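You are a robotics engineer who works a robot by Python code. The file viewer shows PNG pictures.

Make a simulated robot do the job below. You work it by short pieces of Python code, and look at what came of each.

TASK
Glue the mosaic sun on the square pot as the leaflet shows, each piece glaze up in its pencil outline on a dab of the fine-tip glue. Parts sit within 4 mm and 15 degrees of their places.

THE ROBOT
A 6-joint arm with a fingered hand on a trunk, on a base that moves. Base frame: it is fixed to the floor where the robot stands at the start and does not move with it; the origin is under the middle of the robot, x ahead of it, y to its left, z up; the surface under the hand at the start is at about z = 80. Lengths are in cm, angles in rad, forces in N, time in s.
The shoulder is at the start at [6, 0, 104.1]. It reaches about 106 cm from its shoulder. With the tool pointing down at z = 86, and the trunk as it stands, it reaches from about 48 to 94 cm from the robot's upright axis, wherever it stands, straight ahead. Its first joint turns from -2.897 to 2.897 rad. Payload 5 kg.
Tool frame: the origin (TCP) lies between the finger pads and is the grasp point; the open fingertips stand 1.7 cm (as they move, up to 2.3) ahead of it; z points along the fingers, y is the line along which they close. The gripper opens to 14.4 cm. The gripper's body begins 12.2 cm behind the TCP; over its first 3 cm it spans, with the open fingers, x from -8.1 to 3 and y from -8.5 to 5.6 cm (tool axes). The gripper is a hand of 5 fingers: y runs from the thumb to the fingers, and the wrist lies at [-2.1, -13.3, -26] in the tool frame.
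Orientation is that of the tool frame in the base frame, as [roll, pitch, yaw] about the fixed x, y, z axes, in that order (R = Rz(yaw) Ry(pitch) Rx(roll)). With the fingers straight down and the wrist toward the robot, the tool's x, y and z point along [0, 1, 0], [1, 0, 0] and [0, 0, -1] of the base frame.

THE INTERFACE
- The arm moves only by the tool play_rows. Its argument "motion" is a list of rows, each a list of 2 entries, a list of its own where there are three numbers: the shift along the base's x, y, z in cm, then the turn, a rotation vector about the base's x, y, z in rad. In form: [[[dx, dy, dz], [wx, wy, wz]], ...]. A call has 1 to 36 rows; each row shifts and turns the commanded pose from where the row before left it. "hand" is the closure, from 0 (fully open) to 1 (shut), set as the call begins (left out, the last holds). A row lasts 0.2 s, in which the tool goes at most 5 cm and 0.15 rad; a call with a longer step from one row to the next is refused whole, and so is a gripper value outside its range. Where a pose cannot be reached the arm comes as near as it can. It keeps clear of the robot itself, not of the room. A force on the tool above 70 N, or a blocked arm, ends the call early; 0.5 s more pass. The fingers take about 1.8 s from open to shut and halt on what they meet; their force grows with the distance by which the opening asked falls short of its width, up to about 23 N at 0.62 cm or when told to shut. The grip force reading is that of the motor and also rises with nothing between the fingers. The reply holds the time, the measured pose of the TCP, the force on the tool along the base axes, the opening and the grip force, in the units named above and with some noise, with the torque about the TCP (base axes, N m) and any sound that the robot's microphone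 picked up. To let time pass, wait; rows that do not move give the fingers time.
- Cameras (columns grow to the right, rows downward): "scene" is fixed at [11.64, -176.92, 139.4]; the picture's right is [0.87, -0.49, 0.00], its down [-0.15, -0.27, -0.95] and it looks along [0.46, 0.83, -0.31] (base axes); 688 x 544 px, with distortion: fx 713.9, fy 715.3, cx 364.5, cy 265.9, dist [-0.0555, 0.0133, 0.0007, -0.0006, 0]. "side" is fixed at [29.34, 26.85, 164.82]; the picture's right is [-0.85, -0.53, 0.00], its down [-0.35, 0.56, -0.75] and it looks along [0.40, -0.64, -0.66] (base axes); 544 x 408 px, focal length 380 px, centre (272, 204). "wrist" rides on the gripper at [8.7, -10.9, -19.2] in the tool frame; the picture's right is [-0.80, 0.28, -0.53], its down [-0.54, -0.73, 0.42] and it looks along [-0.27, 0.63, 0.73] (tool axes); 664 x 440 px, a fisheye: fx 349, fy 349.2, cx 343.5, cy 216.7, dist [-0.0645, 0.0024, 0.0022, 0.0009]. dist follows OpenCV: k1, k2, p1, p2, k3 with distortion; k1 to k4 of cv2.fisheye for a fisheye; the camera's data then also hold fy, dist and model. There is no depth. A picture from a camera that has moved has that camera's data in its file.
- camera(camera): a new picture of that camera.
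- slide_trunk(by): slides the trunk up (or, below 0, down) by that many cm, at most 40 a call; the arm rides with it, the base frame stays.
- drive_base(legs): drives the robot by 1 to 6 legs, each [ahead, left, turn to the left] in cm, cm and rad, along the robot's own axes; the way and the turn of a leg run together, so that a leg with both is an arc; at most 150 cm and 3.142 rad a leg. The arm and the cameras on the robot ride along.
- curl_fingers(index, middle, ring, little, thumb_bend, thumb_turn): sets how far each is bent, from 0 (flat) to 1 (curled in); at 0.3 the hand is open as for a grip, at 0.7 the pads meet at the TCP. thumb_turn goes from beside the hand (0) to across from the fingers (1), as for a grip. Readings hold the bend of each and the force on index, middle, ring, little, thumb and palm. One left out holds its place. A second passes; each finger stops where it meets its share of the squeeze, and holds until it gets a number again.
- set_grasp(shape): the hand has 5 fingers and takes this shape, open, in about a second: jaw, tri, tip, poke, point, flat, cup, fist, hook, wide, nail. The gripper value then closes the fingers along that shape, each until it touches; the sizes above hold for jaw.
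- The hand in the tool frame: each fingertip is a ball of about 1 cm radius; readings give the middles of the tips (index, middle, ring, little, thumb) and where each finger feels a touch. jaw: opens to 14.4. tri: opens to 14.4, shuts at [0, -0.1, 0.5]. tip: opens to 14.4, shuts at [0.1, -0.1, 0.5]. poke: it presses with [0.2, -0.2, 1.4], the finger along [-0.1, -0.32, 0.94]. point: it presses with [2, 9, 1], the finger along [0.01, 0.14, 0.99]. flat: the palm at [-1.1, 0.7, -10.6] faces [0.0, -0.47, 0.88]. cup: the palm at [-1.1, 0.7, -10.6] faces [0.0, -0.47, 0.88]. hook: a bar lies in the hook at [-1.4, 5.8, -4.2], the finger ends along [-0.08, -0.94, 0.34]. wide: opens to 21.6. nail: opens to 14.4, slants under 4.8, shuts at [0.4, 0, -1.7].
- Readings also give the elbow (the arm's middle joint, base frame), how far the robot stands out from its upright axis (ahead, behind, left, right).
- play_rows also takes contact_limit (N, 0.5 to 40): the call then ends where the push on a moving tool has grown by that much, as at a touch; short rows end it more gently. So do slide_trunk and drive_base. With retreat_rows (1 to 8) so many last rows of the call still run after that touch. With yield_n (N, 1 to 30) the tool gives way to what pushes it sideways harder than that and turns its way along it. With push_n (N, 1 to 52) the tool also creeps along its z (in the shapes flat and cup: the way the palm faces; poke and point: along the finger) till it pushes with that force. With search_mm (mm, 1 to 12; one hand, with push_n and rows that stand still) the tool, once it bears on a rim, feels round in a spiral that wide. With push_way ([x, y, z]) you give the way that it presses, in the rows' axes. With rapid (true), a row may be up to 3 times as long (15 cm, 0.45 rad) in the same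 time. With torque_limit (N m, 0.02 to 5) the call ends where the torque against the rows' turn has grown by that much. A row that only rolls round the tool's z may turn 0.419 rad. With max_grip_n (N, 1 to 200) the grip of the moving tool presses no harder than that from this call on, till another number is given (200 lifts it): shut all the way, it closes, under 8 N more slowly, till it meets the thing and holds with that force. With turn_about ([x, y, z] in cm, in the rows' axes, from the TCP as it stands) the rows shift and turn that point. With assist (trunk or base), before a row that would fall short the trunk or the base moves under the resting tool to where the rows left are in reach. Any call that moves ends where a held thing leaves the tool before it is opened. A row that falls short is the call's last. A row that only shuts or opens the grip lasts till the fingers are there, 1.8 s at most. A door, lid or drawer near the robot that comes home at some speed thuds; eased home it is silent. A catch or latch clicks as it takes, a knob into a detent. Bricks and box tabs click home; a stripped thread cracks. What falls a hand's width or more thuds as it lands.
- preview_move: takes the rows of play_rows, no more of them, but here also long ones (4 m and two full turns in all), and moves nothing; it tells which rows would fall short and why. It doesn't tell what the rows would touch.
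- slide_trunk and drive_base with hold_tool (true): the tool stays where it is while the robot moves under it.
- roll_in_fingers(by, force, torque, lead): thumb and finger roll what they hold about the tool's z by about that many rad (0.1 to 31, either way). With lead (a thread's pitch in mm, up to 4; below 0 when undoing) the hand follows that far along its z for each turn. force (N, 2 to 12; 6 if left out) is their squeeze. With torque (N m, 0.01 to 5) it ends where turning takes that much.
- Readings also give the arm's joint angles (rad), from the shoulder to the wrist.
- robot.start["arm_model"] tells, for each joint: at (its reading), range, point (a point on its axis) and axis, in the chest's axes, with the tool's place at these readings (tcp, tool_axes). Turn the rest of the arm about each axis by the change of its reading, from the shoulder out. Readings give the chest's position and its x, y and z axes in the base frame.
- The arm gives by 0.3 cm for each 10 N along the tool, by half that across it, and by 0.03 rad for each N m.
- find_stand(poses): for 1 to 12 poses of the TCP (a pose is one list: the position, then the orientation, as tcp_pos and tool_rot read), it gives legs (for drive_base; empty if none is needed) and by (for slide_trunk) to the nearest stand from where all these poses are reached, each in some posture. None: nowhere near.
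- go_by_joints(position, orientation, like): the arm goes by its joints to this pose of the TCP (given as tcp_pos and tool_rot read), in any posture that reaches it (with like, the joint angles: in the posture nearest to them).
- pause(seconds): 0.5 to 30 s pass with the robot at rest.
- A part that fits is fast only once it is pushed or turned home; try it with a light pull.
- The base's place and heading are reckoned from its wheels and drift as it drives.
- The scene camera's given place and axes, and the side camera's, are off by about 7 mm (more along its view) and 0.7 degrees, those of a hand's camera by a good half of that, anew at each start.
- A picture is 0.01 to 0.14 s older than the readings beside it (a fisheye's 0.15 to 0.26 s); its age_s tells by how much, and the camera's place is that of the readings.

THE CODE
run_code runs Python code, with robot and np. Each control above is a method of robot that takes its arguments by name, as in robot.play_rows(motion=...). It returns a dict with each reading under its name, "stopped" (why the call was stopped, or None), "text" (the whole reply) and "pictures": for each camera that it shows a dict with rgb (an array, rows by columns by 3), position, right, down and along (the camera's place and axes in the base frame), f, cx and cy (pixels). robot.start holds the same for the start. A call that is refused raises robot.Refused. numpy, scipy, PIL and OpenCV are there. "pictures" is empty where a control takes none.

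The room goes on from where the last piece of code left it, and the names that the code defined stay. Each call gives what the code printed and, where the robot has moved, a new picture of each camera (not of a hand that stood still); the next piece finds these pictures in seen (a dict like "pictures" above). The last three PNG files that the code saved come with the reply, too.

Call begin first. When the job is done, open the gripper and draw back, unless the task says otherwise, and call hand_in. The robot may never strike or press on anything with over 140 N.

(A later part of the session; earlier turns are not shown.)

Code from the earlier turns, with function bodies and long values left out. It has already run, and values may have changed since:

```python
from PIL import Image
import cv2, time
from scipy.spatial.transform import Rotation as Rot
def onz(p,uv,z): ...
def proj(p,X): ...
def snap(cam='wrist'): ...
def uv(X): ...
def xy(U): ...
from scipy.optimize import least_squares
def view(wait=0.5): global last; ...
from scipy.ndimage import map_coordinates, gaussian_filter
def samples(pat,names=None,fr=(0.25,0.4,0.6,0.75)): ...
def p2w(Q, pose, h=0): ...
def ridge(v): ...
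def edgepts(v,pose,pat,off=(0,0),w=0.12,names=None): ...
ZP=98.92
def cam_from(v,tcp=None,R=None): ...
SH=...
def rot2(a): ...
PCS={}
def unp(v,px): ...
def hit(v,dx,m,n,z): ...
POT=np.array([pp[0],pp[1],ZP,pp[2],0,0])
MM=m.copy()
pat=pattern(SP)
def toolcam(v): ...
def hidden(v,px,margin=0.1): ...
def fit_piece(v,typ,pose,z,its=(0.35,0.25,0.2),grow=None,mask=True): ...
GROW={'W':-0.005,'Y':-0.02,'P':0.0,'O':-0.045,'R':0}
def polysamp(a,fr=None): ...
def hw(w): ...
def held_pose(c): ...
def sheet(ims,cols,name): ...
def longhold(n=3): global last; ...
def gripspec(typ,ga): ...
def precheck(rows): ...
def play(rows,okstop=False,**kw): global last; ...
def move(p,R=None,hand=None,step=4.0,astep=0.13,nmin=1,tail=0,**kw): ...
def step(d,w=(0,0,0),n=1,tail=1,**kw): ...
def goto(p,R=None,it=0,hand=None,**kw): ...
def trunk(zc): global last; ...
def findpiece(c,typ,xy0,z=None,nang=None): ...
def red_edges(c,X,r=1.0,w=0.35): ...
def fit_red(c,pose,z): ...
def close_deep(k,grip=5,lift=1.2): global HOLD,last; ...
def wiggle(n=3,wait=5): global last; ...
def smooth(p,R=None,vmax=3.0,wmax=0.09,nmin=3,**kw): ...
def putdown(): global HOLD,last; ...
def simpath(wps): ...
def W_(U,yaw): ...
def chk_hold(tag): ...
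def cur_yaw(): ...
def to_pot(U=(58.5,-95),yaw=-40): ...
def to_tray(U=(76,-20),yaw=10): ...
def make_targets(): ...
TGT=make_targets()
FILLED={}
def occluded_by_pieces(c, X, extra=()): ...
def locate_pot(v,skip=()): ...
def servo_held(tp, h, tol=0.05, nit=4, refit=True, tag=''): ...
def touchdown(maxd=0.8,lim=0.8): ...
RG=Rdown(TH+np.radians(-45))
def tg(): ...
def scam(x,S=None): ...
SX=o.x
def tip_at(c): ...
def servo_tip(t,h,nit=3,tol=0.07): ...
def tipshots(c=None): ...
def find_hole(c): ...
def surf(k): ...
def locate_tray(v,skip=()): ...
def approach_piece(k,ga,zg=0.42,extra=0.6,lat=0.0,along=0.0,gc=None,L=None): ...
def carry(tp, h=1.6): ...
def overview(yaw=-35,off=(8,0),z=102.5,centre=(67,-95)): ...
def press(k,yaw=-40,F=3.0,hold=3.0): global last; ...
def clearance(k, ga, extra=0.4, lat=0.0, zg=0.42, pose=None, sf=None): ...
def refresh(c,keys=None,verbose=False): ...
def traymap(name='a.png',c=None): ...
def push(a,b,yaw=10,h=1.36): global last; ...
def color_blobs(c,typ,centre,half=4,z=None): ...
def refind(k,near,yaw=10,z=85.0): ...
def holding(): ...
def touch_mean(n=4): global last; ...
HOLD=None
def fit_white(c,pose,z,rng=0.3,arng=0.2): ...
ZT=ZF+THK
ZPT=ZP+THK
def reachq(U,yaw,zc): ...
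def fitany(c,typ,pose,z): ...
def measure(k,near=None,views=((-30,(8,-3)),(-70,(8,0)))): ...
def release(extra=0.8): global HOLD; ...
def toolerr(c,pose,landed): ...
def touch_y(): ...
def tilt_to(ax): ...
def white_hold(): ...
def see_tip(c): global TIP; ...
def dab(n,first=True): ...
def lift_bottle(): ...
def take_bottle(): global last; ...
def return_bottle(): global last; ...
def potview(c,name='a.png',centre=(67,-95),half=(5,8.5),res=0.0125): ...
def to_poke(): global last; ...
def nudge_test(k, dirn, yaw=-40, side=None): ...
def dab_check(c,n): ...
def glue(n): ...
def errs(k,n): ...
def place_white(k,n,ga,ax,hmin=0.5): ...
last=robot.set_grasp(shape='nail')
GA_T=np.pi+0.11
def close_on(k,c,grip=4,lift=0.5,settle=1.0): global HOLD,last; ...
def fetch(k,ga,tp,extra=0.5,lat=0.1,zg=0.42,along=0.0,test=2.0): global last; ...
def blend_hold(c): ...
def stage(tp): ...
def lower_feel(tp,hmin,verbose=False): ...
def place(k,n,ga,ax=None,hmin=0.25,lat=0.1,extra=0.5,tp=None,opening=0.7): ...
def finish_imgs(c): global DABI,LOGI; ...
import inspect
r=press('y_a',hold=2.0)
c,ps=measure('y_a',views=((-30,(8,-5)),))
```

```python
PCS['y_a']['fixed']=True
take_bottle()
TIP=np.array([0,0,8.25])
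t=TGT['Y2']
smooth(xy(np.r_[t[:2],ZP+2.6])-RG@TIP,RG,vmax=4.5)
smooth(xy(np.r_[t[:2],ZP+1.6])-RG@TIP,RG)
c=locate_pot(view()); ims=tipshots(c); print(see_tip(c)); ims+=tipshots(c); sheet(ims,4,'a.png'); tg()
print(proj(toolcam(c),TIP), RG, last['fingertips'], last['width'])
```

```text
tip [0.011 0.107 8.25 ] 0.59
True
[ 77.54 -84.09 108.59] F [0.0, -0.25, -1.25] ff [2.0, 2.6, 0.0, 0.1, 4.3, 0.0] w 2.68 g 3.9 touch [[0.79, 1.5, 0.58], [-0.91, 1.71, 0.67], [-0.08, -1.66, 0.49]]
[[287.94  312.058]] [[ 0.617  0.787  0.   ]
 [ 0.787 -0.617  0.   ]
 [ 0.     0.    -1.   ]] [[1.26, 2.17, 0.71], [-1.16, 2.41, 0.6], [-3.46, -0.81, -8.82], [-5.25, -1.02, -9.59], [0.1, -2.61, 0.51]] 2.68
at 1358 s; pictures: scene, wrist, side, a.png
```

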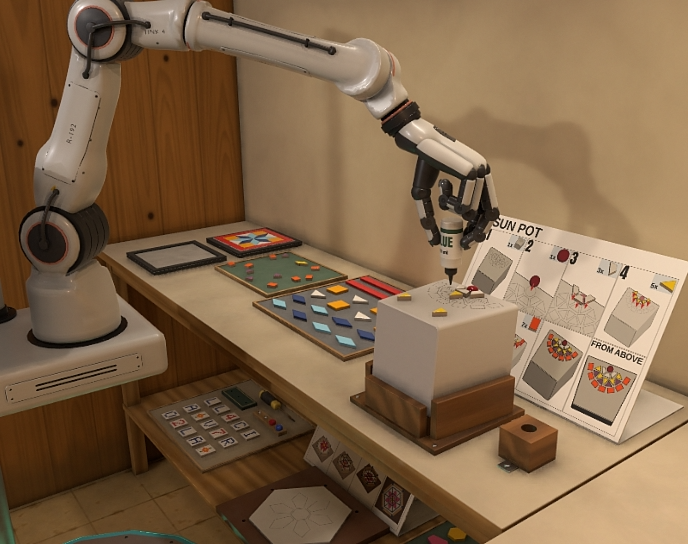

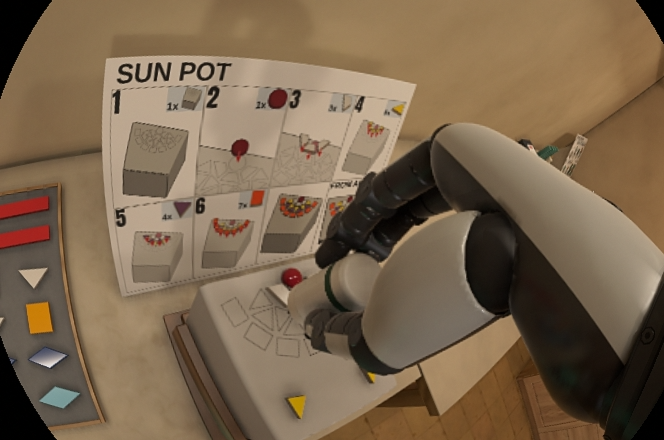

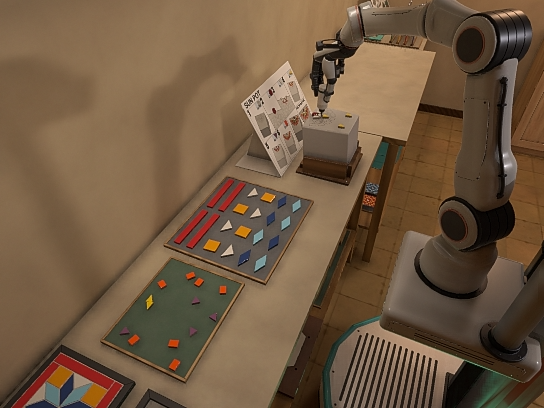

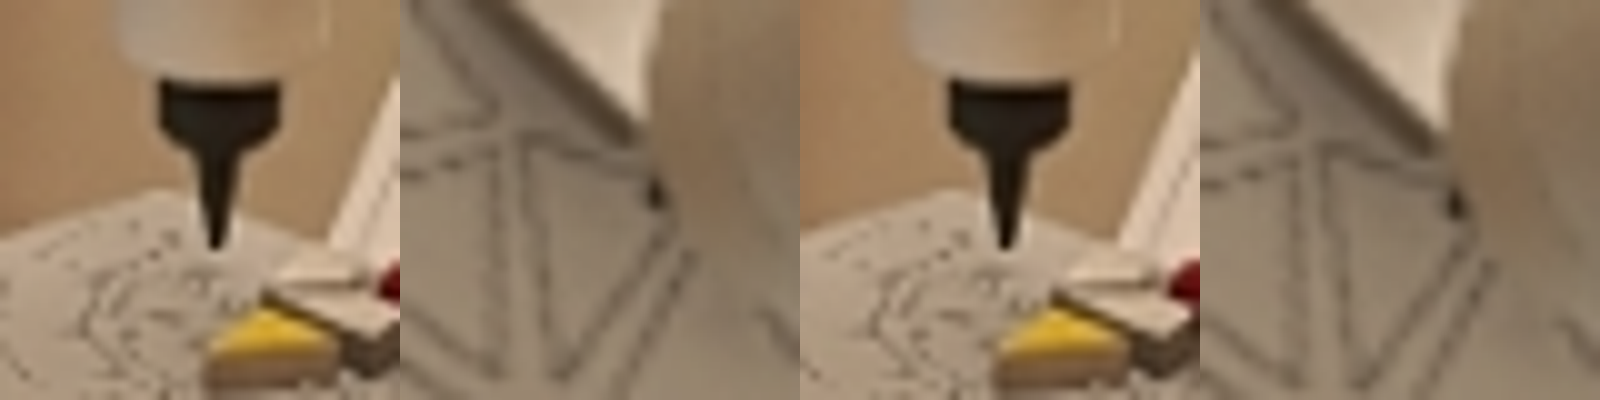

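```python
ST=xy([62.0,-95,ZP+1.0])-RG@np.array([0,0,8.25])
smooth(ST+[0,0,1.0],RG); smooth(ST,RG)
c=locate_pot(view()); T0=TIP.copy(); print(see_tip(c))
X=c['tcp']+c['R']@TIP
S=snap('scene'); D=snap('side'); print(proj(S,X),proj(scam(SX),X),proj(D,X), c['tcp']-np.array(last['tcp_pos']))
a=proj(scam(SX),X)[0].round().astype(int); b=proj(D,X)[0].round().astype(int)
ims=[np.array(Image.fromarray(S['rgb']).crop((a[0]-20,a[1]-25,a[0]+20,a[1]+15)).resize((520,520),Image.NEAREST)),np.array(Image.fromarray(D['rgb']).crop((b[0]-13,b[1]-16,b[0]+13,b[1]+10)).resize((520,520),Image.NEAREST)),cv2.resize(tipshots(c)[1],(520,520))]
sheet(ims,3,'a.png'); print(a,b)
```

```text
tip [-0.004  0.089  8.25 ] 0.61
True
[[423.652 291.547]] [[435.783 297.417]] [[337.298 118.222]] [-0.145 -0.012 -0.014]
[436 297] [337 118]
at 1360 s; pictures: scene, wrist, side, a.png
```

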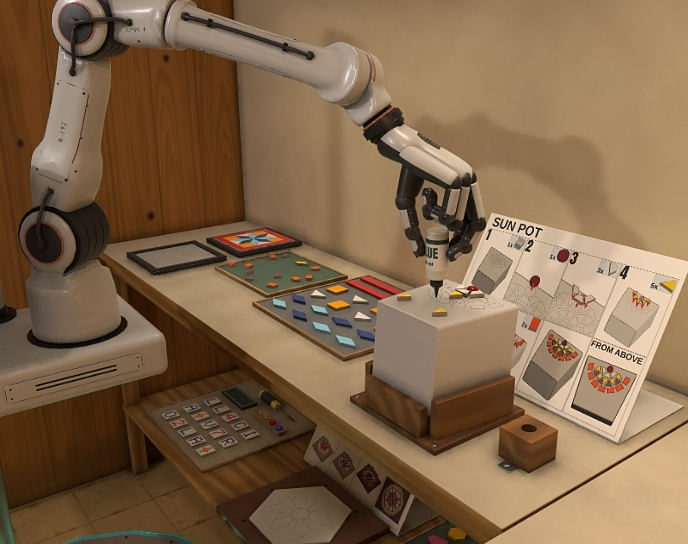

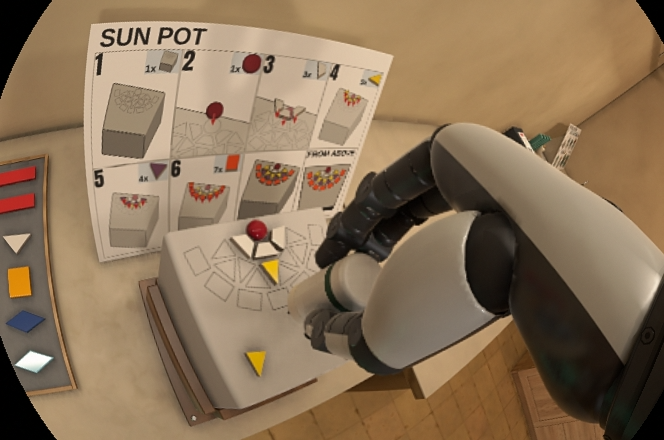

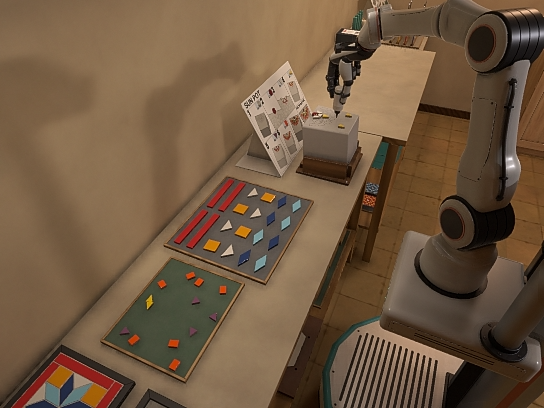

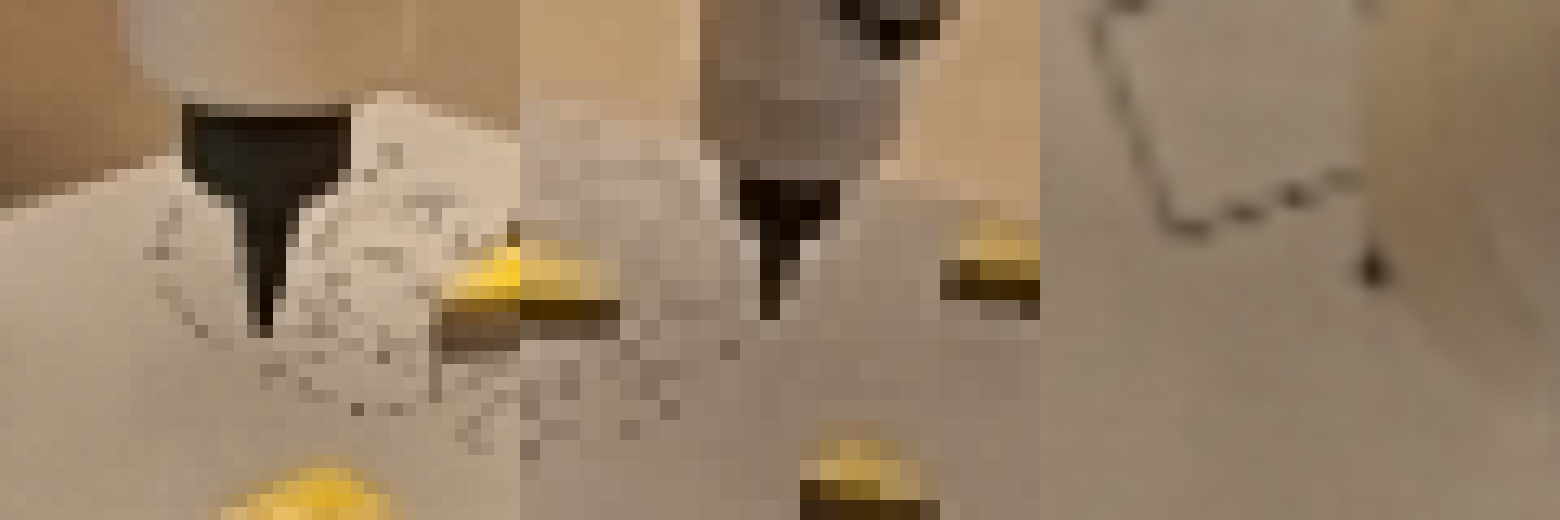

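```python
from scipy import ndimage as ndi
def capc(S,p,r):
    g=S['rgb'].astype(float).mean(2); x0,y0=int(round(p[0])),int(round(p[1])); sub=g[y0-r:y0+r+1,x0-r:x0+r+1]
    lab,n=ndi.label(sub<50); 
    if n==0: return None
    best=min(range(1,n+1),key=lambda i:np.hypot(*(np.array(ndi.center_of_mass(lab==i))-r))-0.5*np.sqrt((lab==i).sum()))
    m=ndi.binary_dilation(lab==best); w=np.clip((100-sub)/70,0,1)*m; yy,xx=np.mgrid[-r:r+1,-r:r+1]
    return np.array([x0+(w*xx).sum()/w.sum(),y0+(w*yy).sum()/w.sum()]),w.sum()
ZC=6.75
def capobs(c,tip):
    X=c['tcp']+c['R']@(tip*ZC/8.25); out=[]
    for nm,r in (('scene',13),('side',6)):
        S=snap(nm); P=scam(SX) if nm=='scene' else S; p=proj(P,X)[0]; J=np.array([(proj(P,X+c['R'][:,i]*0.1)[0]-p)/0.1 for i in range(3)]).T
        q,a=capc(S,p,r); out.append((q-p,J,a))
    return out
obs=[capobs(locate_pot(view()),TIP) for i in range(4)]
CAPREF=[np.mean([o[i][0] for o in obs],0) for i in range(2)]; print(CAPREF,[[ (o[i][0].round(2),round(o[i][2],1)) for i in range(2)] for o in obs])
def ext_tip(c,tip=np.array([0,0,8.25])):
    o=capobs(c,tip); A=np.vstack([o[0][1],o[1][1],[[0,0,3.0]]]); b=np.r_[o[0][0]-CAPREF[0],o[1][0]-CAPREF[1],0]
    d=np.linalg.lstsq(A,b,rcond=None)[0]; return tip+np.r_[d[:2]*8.25/ZC,0],d[2],(round(o[0][2]),round(o[1][2]))
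for dd in ((0.13,0.1,0),(-0.3,0.05,0),(0.1,-0.27,0.1),(0.07,0.12,-0.1)):
    step(dd); print(ext_tip(locate_pot(view())))
```

```text
[array([ 0.165, -3.322]), array([-1.066, -1.618])] [[(array([ 0.17, -3.3 ]), np.float64(102.1)), (array([-1.07, -1.59]), np.float64(18.5))], [(array([ 0.16, -3.31]), np.float64(102.5)), (array([-1.07, -1.63]), np.float64(18.5))], [(array([ 0.17, -3.35]), np.float64(102.1)), (array([-1.07, -1.63]), np.float64(18.5))], [(array([ 0.17, -3.33]), np.float64(102.4)), (array([-1.07, -1.62]), np.float64(18.5))]]
(array([-0.099,  0.121,  8.25 ]), np.float64(0.0011570997958528961), (101, 18))
(array([-0.062,  0.099,  8.25 ]), np.float64(-0.035058768658727216), (98, 16))
(array([-0.063,  0.116,  8.25 ]), np.float64(-0.03517744575711124), (103, 16))
(array([-0.055,  0.106,  8.25 ]), np.float64(-0.02657382773688721), (103, 17))
at 1367 s; pictures: scene, wrist, side
```

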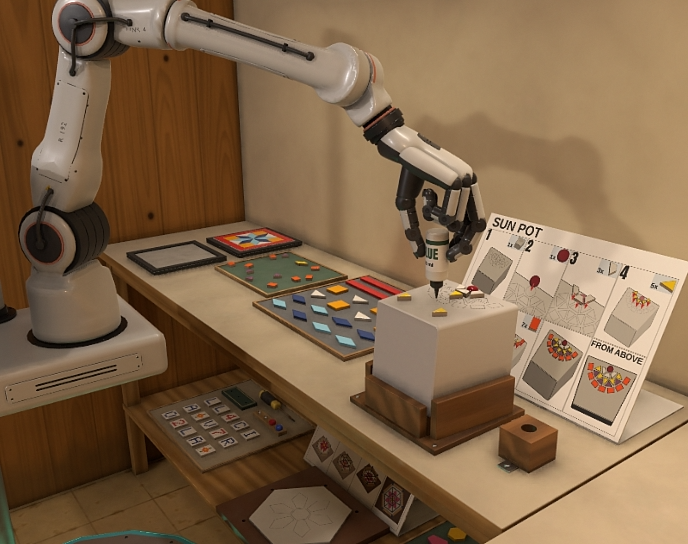

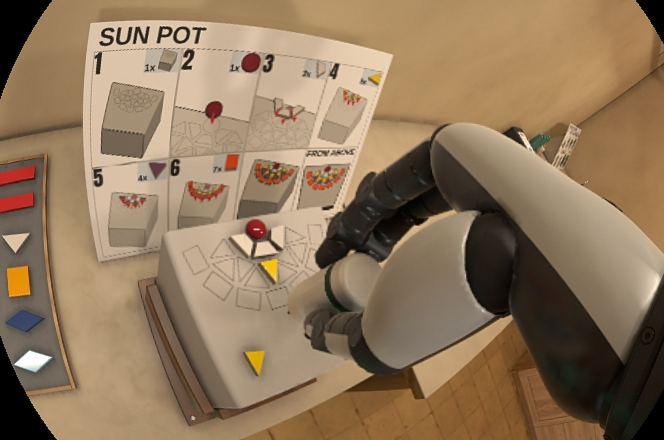

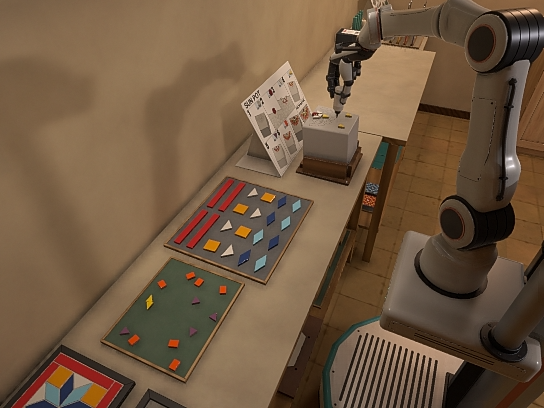

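```python
def find_tip():
    global TIP
    smooth(ST+[0,0,1.6],RG,vmax=4.8); smooth(ST,RG,nmin=2)
    c=locate_pot(view()); te,dz,ar=ext_tip(c); te=te+[0.05,-0.015,0]; print('ext tip',te,round(dz,2),ar)
    if np.linalg.norm(te[:2])>0.9 or abs(dz)>0.3: raise RuntimeError('odd tip')
    TIP=te.copy()
    if see_tip(c) and np.linalg.norm(TIP-te)<0.25: TIP=(TIP+te)/2
    else: TIP=te
    step((0,0,1.4),n=2,tail=0)
def glue(n,have=False):
    if not have: take_bottle(); find_tip()
    c=dab(n,first=False); off=dab_check(c,n); return_bottle(); return off
DABI=[];LOGI=[]
step((0,0,1.4),n=2,tail=0)
off=glue('Y2',True)
if off is not None:
    c=place('y_e','Y2',GA_T); finish_imgs(c)
else: sheet(DABI,2,'b.png')
```

```text
dab Y2 err [ 0.009 -0.058 -0.032] tip height at stop 0.01 stopped True t 1374.2
dab seen Y2 off [-0.109  0.07 ] area 0.55 contrast 1.42
bottle seat dz 0.02 hole err [ 0.03  -0.043]
approach y_e it 5 err [-0.07   0.004  0.045] frac 0.89 n (46, 0) pose [ 59.084 -90.837   2.926]
before [ 0.221  0.145 -0.884 -1.476]
touch [ 0.253  0.953 -0.702  0.465 -1.225 -0.82 ] w 1.37
held [ 0.267  0.22  -0.677 -1.44 ] frac 0.51 rms 0.014 edges 3
touch [ 0.696  1.    -0.576  0.508 -1.218 -0.698] y 0.245 was 0.219
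hold [ 0.299  0.212 -0.692] -1.413 2
hover servo it 1 err [ 0.008 -0.049 -0.03 ] -0.3 n (62, 0) hold [ 0.299  0.212 -0.692] -1.413
lower [(0.78, -0.06, 0.05), (0.57, -0.14, 0.08), (0.4, 0.22, 0.11), (0.22, 1.25, 0.01), (0.31, 0.27, 0.08), (0.31, -0.11, 0.08), (0.23, -0.02, 0.1), (0.34, 0.07, 0.03)] n (59, 0)
released 48
Y2 ERR mm,deg [-0.   0.2  1.7] tool [ 0.044 -0.035  1.353]
at 1425 s; pictures: scene, wrist, side, a.png, b.png
```

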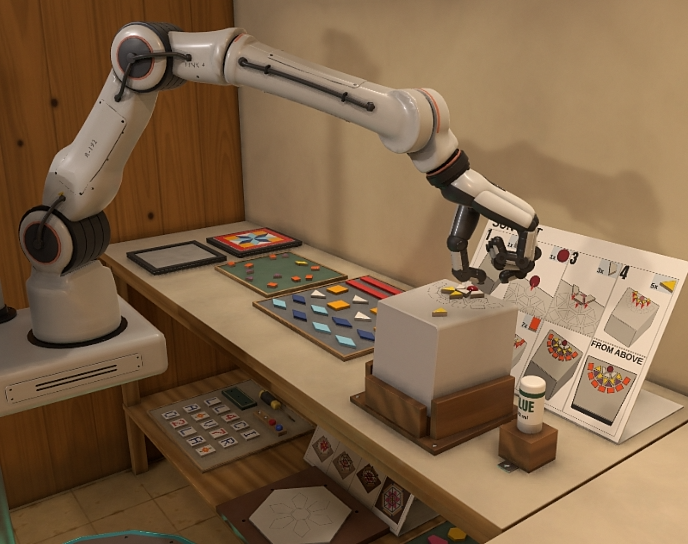

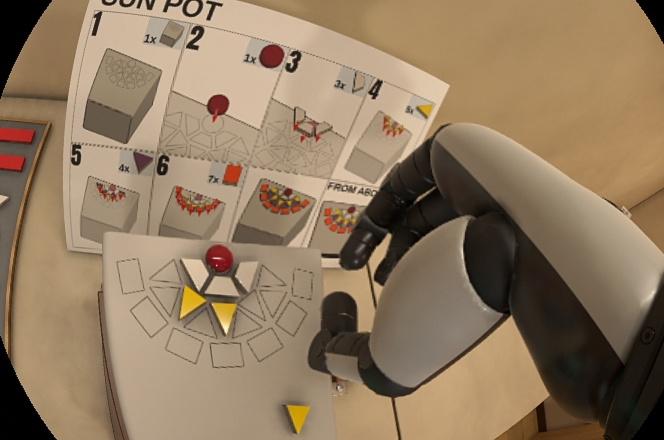

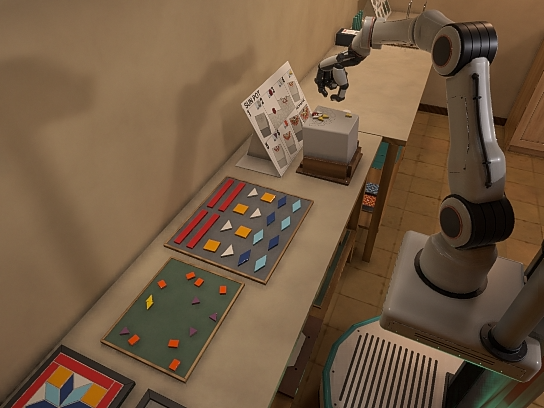

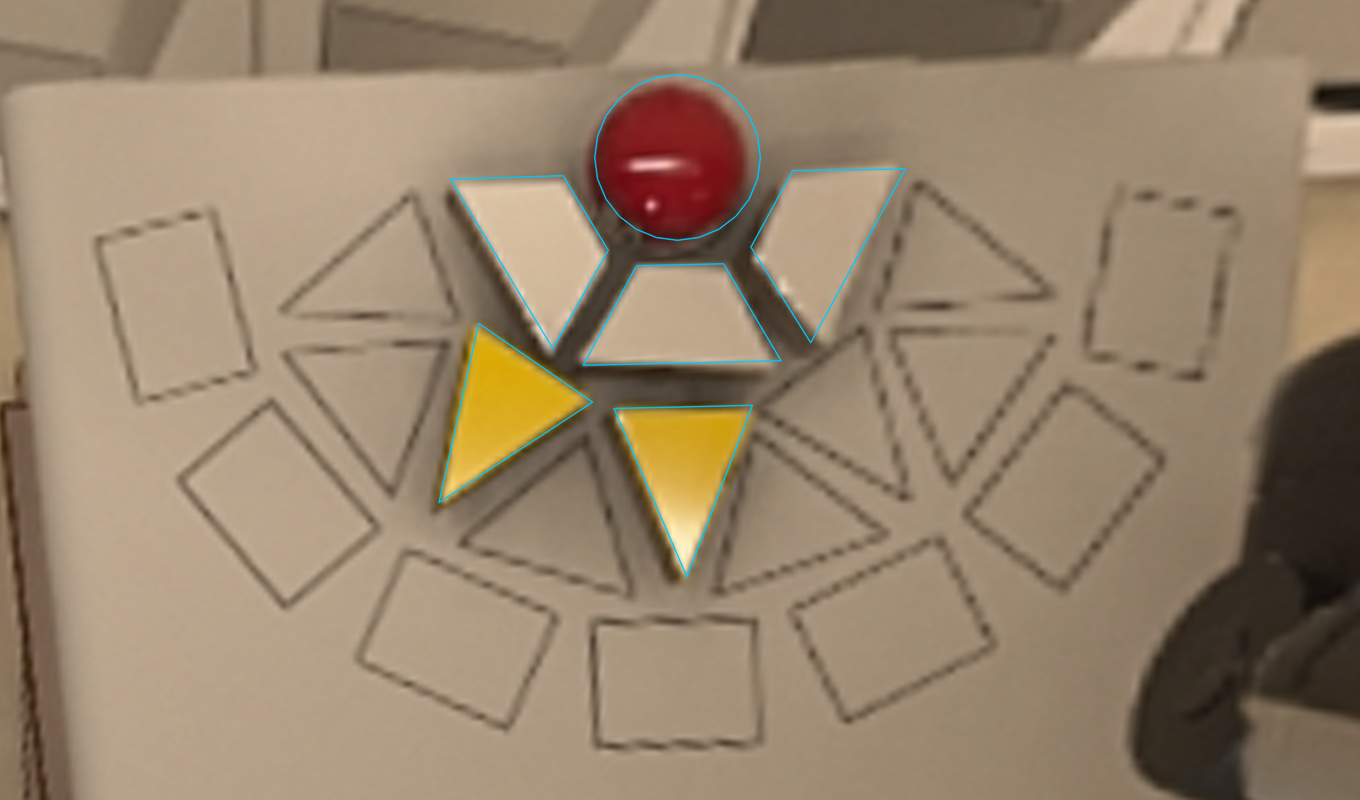

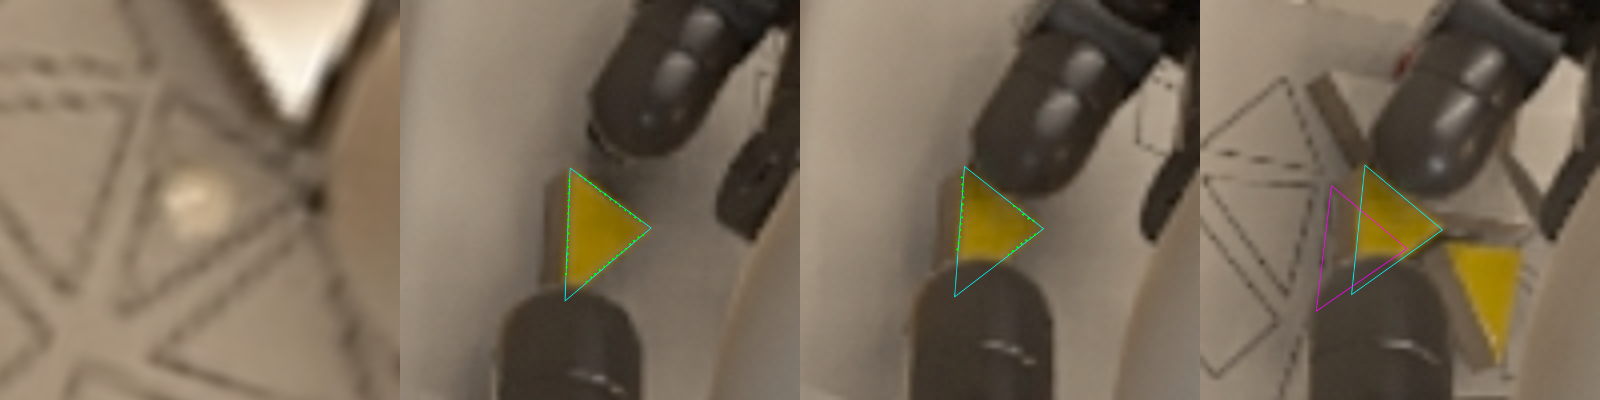

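```python
def seat(k,n,test=True):
    to_poke(); press(k,hold=2.0)
    if test:
        f=nudge_test(k,TGT[n][2]+np.pi)
        if f<=0.8: raise RuntimeError('not fast?')
        PCS[k]['fixed']=True
seat('y_e','Y2')
off=glue('Y1')
if off is not None:
    c=place('y_d','Y1',GA_T); finish_imgs(c)
else: sheet(DABI,2,'b.png')
```

```text
press y_e height 0.93 force 3.6 at [ 0.126 -0.073  0.886] t 1435.6
nudge y_e steps 4 force 1.8 at [-1.174  0.757  0.84 ]
ext tip [0.102 0.058 8.25 ] -0.08 (104, 17)
tip [0.006 0.105 8.25 ] 0.6
dab Y1 err [-0.054  0.008  0.007] tip height at stop -0.17 stopped True t 1467.4
dab seen Y1 off [-0.187  0.032] area 0.48 contrast 1.24
bottle seat dz -0.04 hole err [-0.027  0.086]
approach y_d it 2 err [0.025 0.058 0.035] frac 0.91 n (151, 2) pose [ 59.057 -99.311   2.956]
before [ 0.265  0.239 -0.872 -1.453]
touch [ 0.825  0.99  -0.593  0.605 -1.202 -0.72 ] w 1.22
held [ 0.369  0.189 -0.682 -1.501] frac 0.4 rms 0.007 edges 3
touch [ 0.808  0.976 -0.598  0.558 -1.234 -0.718] y 0.225 was 0.169
hold [ 0.371  0.177 -0.667] -1.487 2
hover servo it 1 err [ 0.112 -0.049 -0.041] 0.1 n (16, 1) hold [ 0.371  0.177 -0.667] -1.487
lower [(0.79, 0.2, 0.12), (0.55, 0.34, 0.04), (0.34, -0.01, 0.03), (0.27, 0.0, 0.36), (0.23, -0.22, 0.31), (0.24, -0.33, 0.05)] n (10, 1)
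released 47
Y1 ERR mm,deg [ 0.9  0.8 -2.9] tool [ 0.168 -0.037 -2.767]
at 1517 s; pictures: scene, wrist, side, a.png, b.png
```

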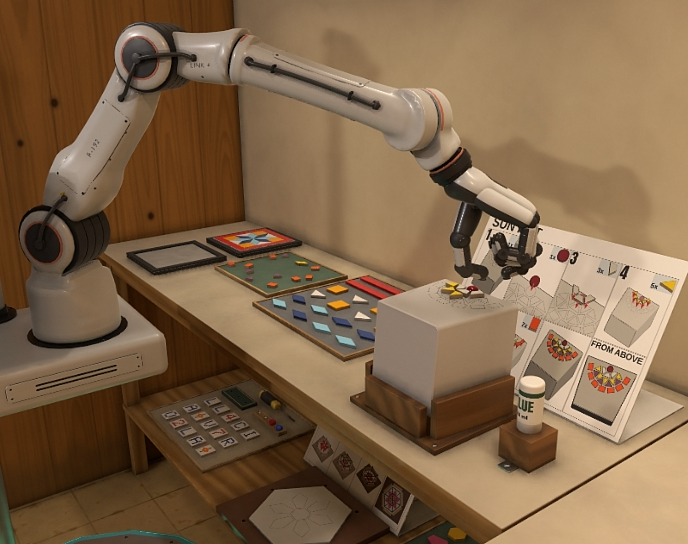

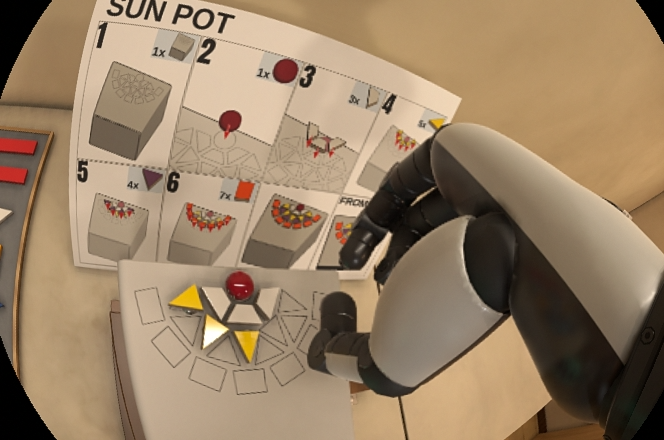

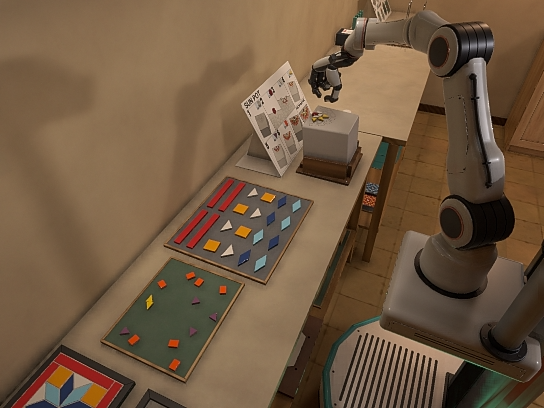

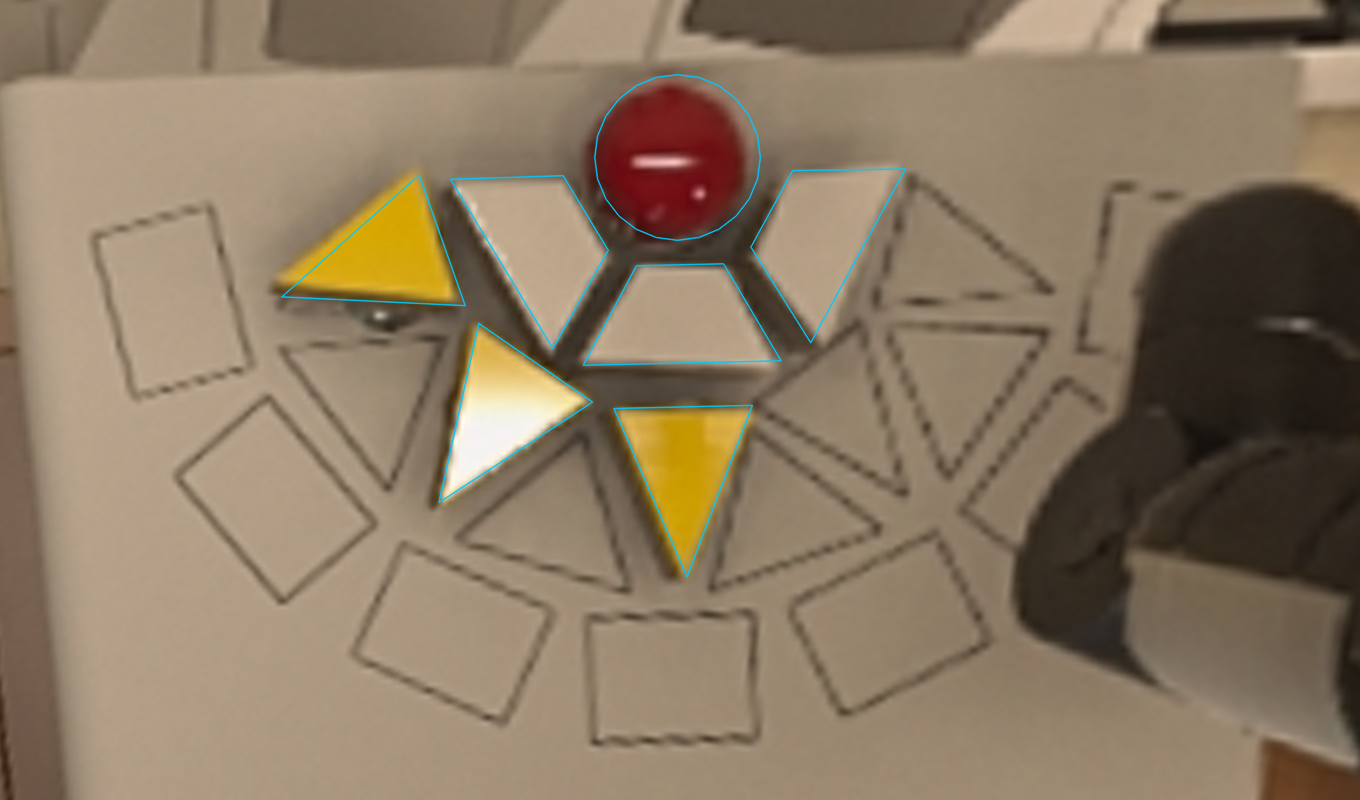

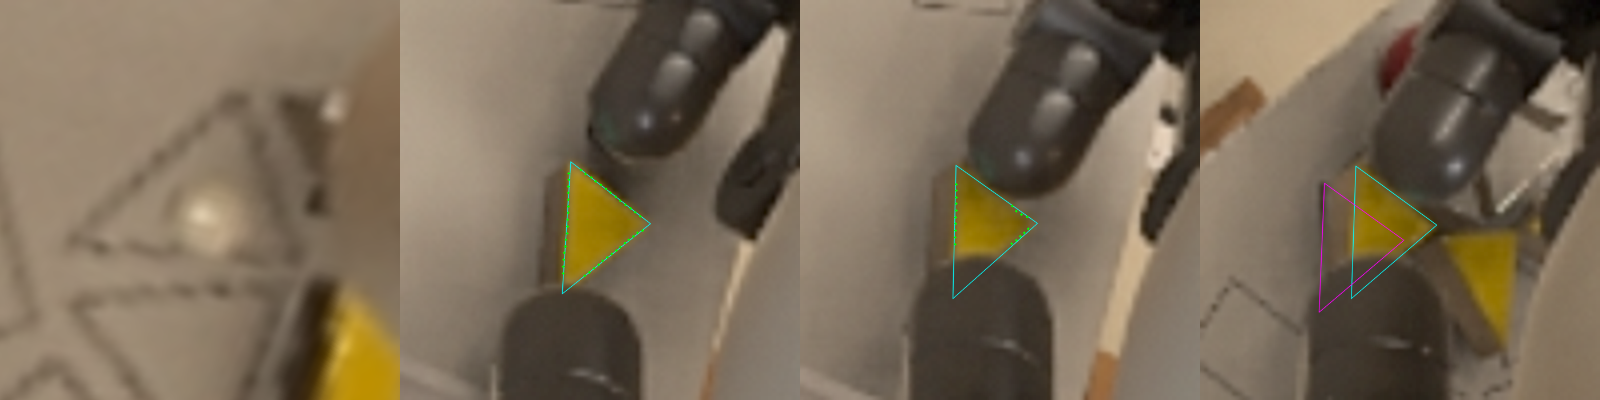

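```python
seat('y_d','Y1')
c,ps=measure('y_d',views=((-30,(8,-3)),(-10,(8,-3)))); print(ps,errs('y_d','Y1')); c,ps=measure('y_e',views=((-30,(8,-3)),)); print(errs('y_e','Y2')); potview(c)
```

```text
press y_d height 0.8 force 3.3 at [ 0.362 -0.018  0.889] t 1529.5
nudge y_d steps 8 force 2.5 at [-0.239  1.462  0.857]
[[ 68.857 -91.293   1.862]
 [ 68.862 -91.277   1.858]] [ 1.   0.7 -2.8]
[0.  0.2 1.8]
at 1546 s; pictures: scene, wrist, side, a.png
```

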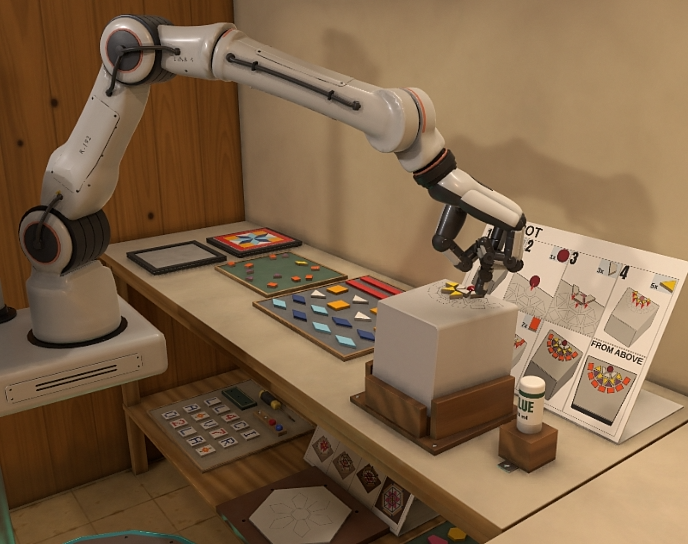

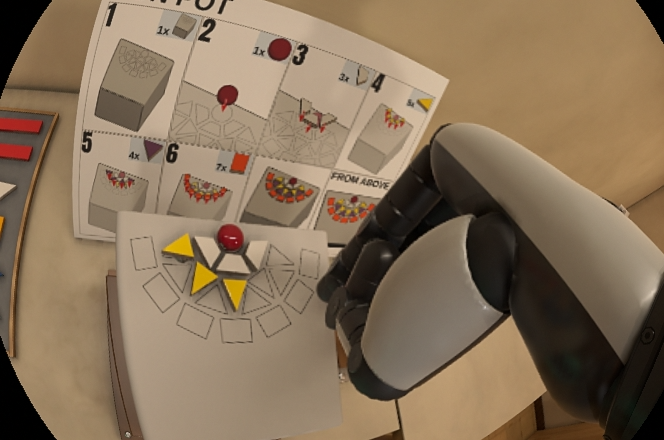

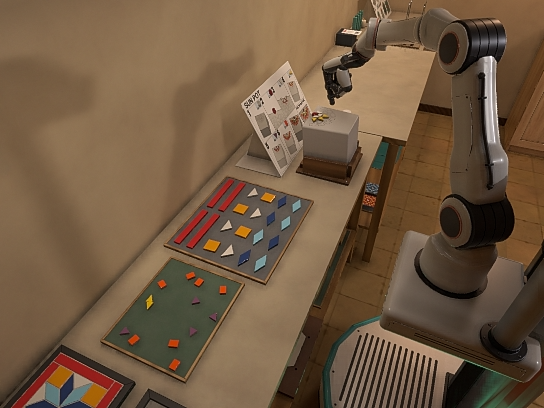

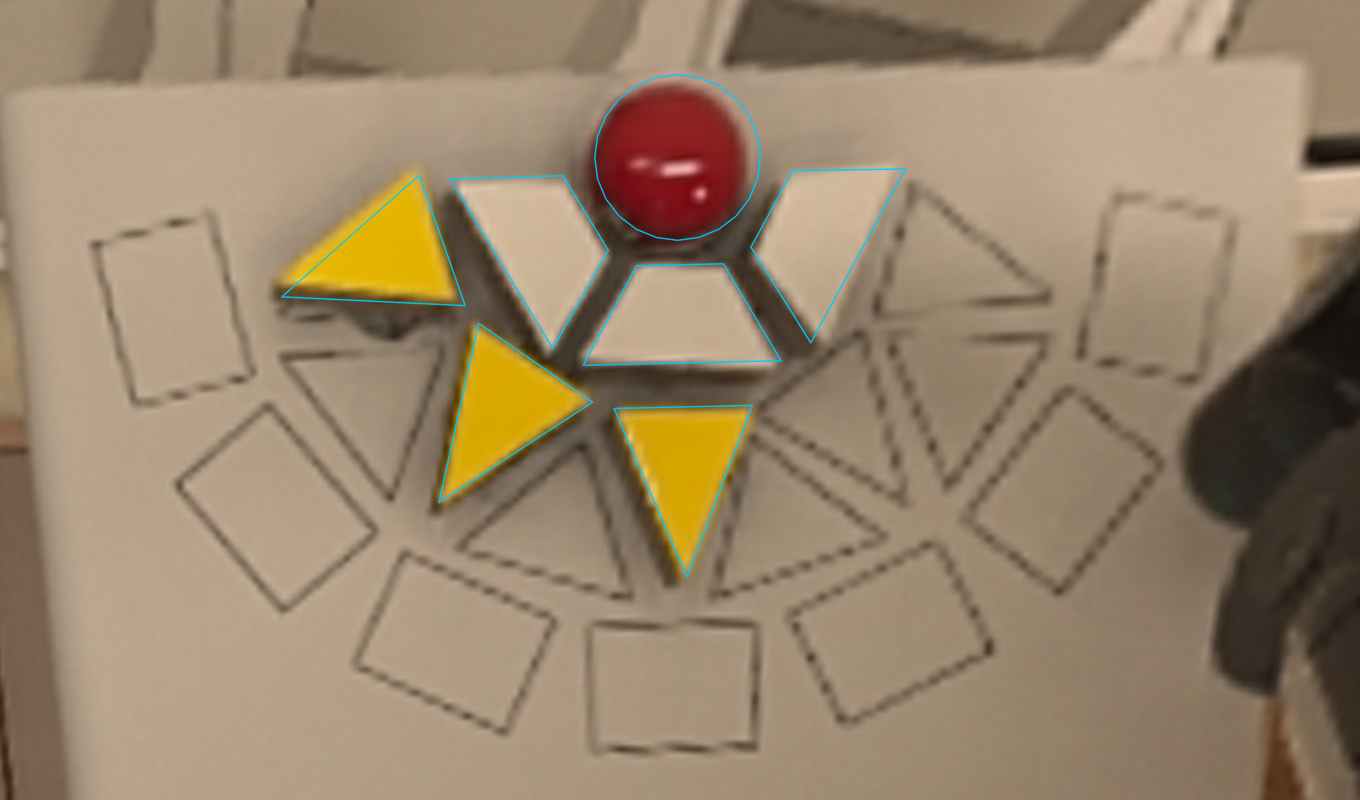

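```python
locate_pot_old=locate_pot
def locate_pot(v,skip=()):
    c=cam_from(v); names=[n for n in pat if n not in FILLED]; Q,N,L=samples(pat,names) if names else (np.zeros((0,2)),)*3
    extra=[]
    if HOLD is not None: pose,z=held_pose(c); extra=[(HOLD['t'],pose,z)]
    dx=np.zeros(6); n1=0; nn=[];BP=[];BN=[];BW=[]; nl=0
    for k,pc in PCS.items():
        if k in skip or pc['surf']!='pot' or pc.get('gone') or pc['t']=='R' or not pc.get('lm',True): continue
        r=fit_piece(c,pc['t'],pc['pose'],ZPT,its=(0.28,0.18))
        if not(r and r['frac']>0.3 and r['ne']>=2 and r['rms']<0.028 and np.linalg.norm(r['pose'][:2]-pc['pose'][:2])<0.35 and abs(r['pose'][2]-pc['pose'][2])<0.09): continue
        q,n_,E=polysamp(SH[pc['t']]); Rm=rot2(pc['pose'][2]); ok=r['ok']
        nn.append(unp(v,r['px'][ok])); BP.append((q[ok]+GROW[pc['t']]*n_[ok])@Rm.T+pc['pose'][:2]); BN.append(n_[ok]@Rm.T); BW.append(np.full(ok.sum(),0.16 if pc['t']=='P' else 0.11)); nl+=1
    if nl: nn=np.vstack(nn);BP=np.vstack(BP);BN=np.vstack(BN);BW=np.concatenate(BW)
    def f(x):
        r=[x[:3]/0.07,x[3:]/0.0015]
        if n1: r.append((((hit(v,x,MM,ne,ZP)-POT[:2])@rot2(POT[3])-Q[ok])*N[ok]).sum(1)/0.04)
        if nl: r.append(((hit(v,x,MM,nn,ZPT)-BP)*BN).sum(1)/BW)
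        return np.concatenate(r)
    def solve(dx):
        dx=least_squares(f,dx,loss='soft_l1').x; return dx,cam_from(v,v['tcp']+dx[:3],Rot.from_rotvec(dx[3:]).as_matrix()@v['R'])
    if nl: dx,c=solve(dx)
    for it,w in enumerate((0.2,0.12)):
        if not names: break
        X=p2w(Q,POT); pp=proj(c,X); vis=~hidden(c,pp,0.25)&~occluded_by_pieces(c,X,extra)&(pp[:,0]>5)&(pp[:,1]>5)&(pp[:,1]<434)
        off=np.zeros(2)
        if it==0 and vis.sum()>(25 if nl else 10):
            Rg=ridge(v); g=np.arange(-0.24,0.25,0.04); DD=np.array([(a,b) for a in g for b in g]); px=proj(c,p2w((Q[vis][None]+DD[:,None]).reshape(-1,2),POT))
            sc=map_coordinates(Rg,[px[:,1],px[:,0]],order=1).reshape(len(DD),-1).mean(1); off=DD[(sc-0.1*(DD**2).sum(1)).argmax()]
        px,ok=edgepts(c,POT,pat,off,w=0.12,names=names); ok&=vis
        n1=ok.sum(); ne=unp(v,px[ok]) if n1 else None
        dx,c=solve(dx)
    c['dx']=dx; c['n']=(int(n1),nl); return c
v=view()
for fn in (locate_pot_old,locate_pot):
    c=fn(v); print(c['dx'],c['n'],uv(onz(c,np.array([[220,290.]]),ZP)))
F0=dict(FILLED); FILLED.update({n:'x' for n in pat}); c=locate_pot(v); print(c['dx'],c['n'],uv(onz(c,np.array([[220,290.]]),ZP))); FILLED.clear(); FILLED.update(F0)
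to_tray((78,-18),10)
c=locate_tray(view()); refresh(c); traymap(c=c)
```

```text
[-0.169  0.084 -0.036  0.     0.    -0.001] (173, 3) [[ 66.254 -94.154  98.92 ]]
[-0.168  0.084 -0.039 -0.     0.    -0.001] (172, 3) [[ 66.254 -94.154  98.92 ]]
[-0.148  0.077 -0.067 -0.     0.     0.   ] (0, 3) [[ 66.257 -94.155  98.92 ]]
at 1557 s; pictures: scene, wrist, side, a.png
```

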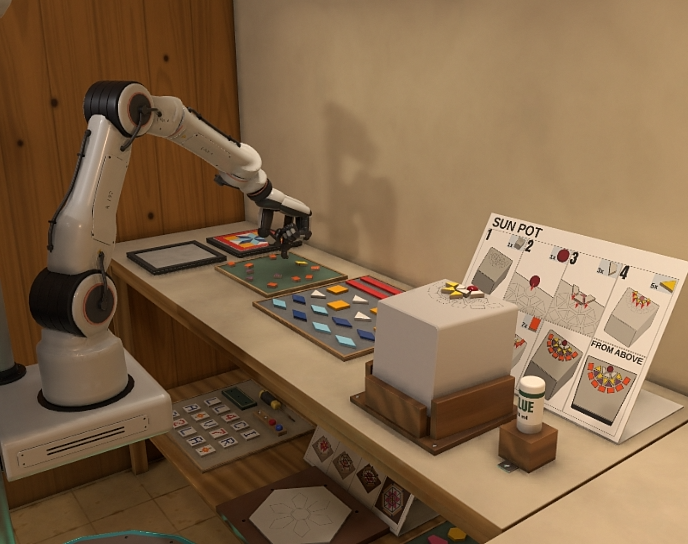

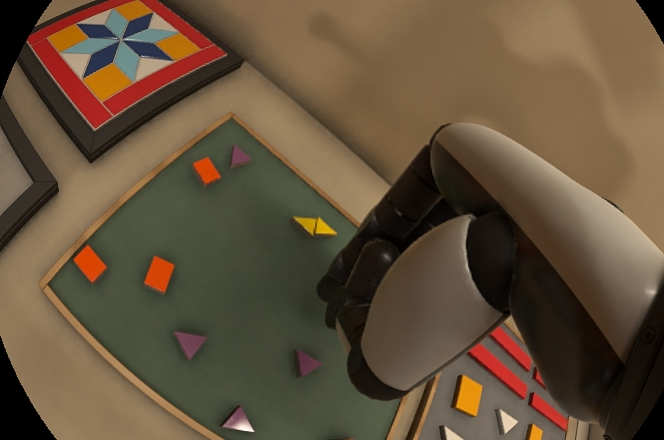

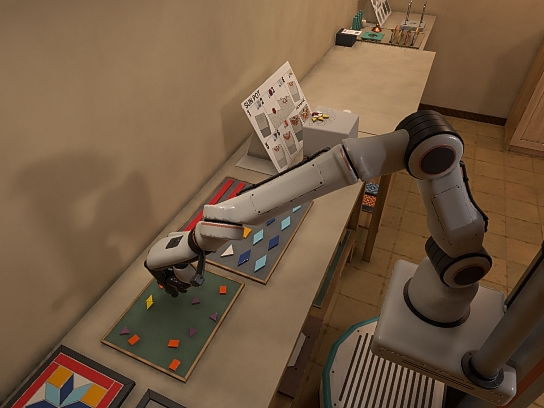

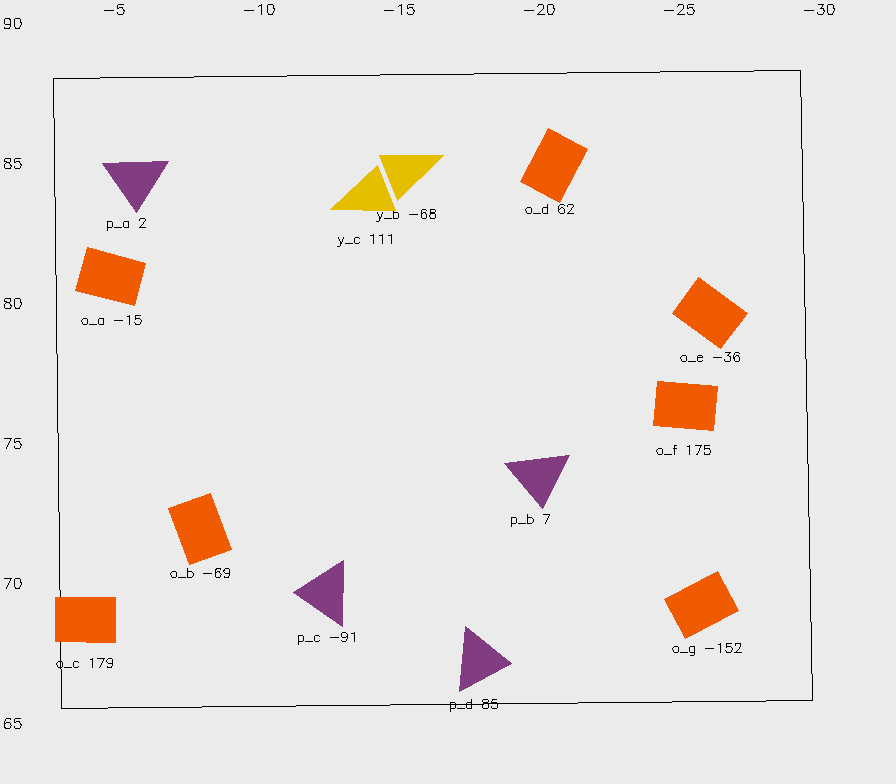

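```python
a=np.array([85.8,-12.95]); d=np.array([-0.95,-0.28]); push(a,a+d*5.5)
c=refind('y_c',a+d*6.6); refresh(c); 
r=fit_piece(c,'Y',PCS['y_b']['pose'],ZT); print(r['pose'],r['frac'],r['rms'])
traymap(c=c)
for yw in (-100,-80,-60,-40,60,80,100,120): print(yw,reachq([84.9,-15.5,84.5],yw,96),reachq([79.5,-15,84.5],yw,96))
```

```text
[(array([ 81.726, -15.938]), np.float64(2.2))]
y_c [ 81.745 -15.934   2.561] 0.98 0.008
[ 84.895 -15.497  -1.191] 0.9787234042553191 0.018277766728998023
-100 (np.float64(63.74), np.float64(0.45), np.float64(2.75)) (np.float64(60.75), np.float64(0.59), np.float64(2.7))
-80 (np.float64(57.88), np.float64(0.82), np.float64(2.1)) (np.float64(2.99), np.float64(0.45), np.float64(2.43))
-60 (np.float64(0.01), np.float64(0.58), np.float64(1.94)) (np.float64(0.0), np.float64(0.94), np.float64(1.81))
-40 (np.float64(0.0), np.float64(1.01), np.float64(1.44)) (np.float64(0.0), np.float64(1.24), np.float64(1.4))
60 (np.float64(0.0), np.float64(1.22), np.float64(0.91)) (np.float64(0.0), np.float64(1.46), np.float64(0.8))
80 (np.float64(0.0), np.float64(0.96), np.float64(1.29)) (np.float64(0.0), np.float64(1.25), np.float64(1.16))
100 (np.float64(1.84), np.float64(0.45), np.float64(1.82)) (np.float64(0.0), np.float64(0.96), np.float64(1.55))
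120 (np.float64(36.12), np.float64(0.45), np.float64(2.86)) (np.float64(0.86), np.float64(0.45), np.float64(2.09))
at 1568 s; pictures: scene, wrist, side, a.png
```

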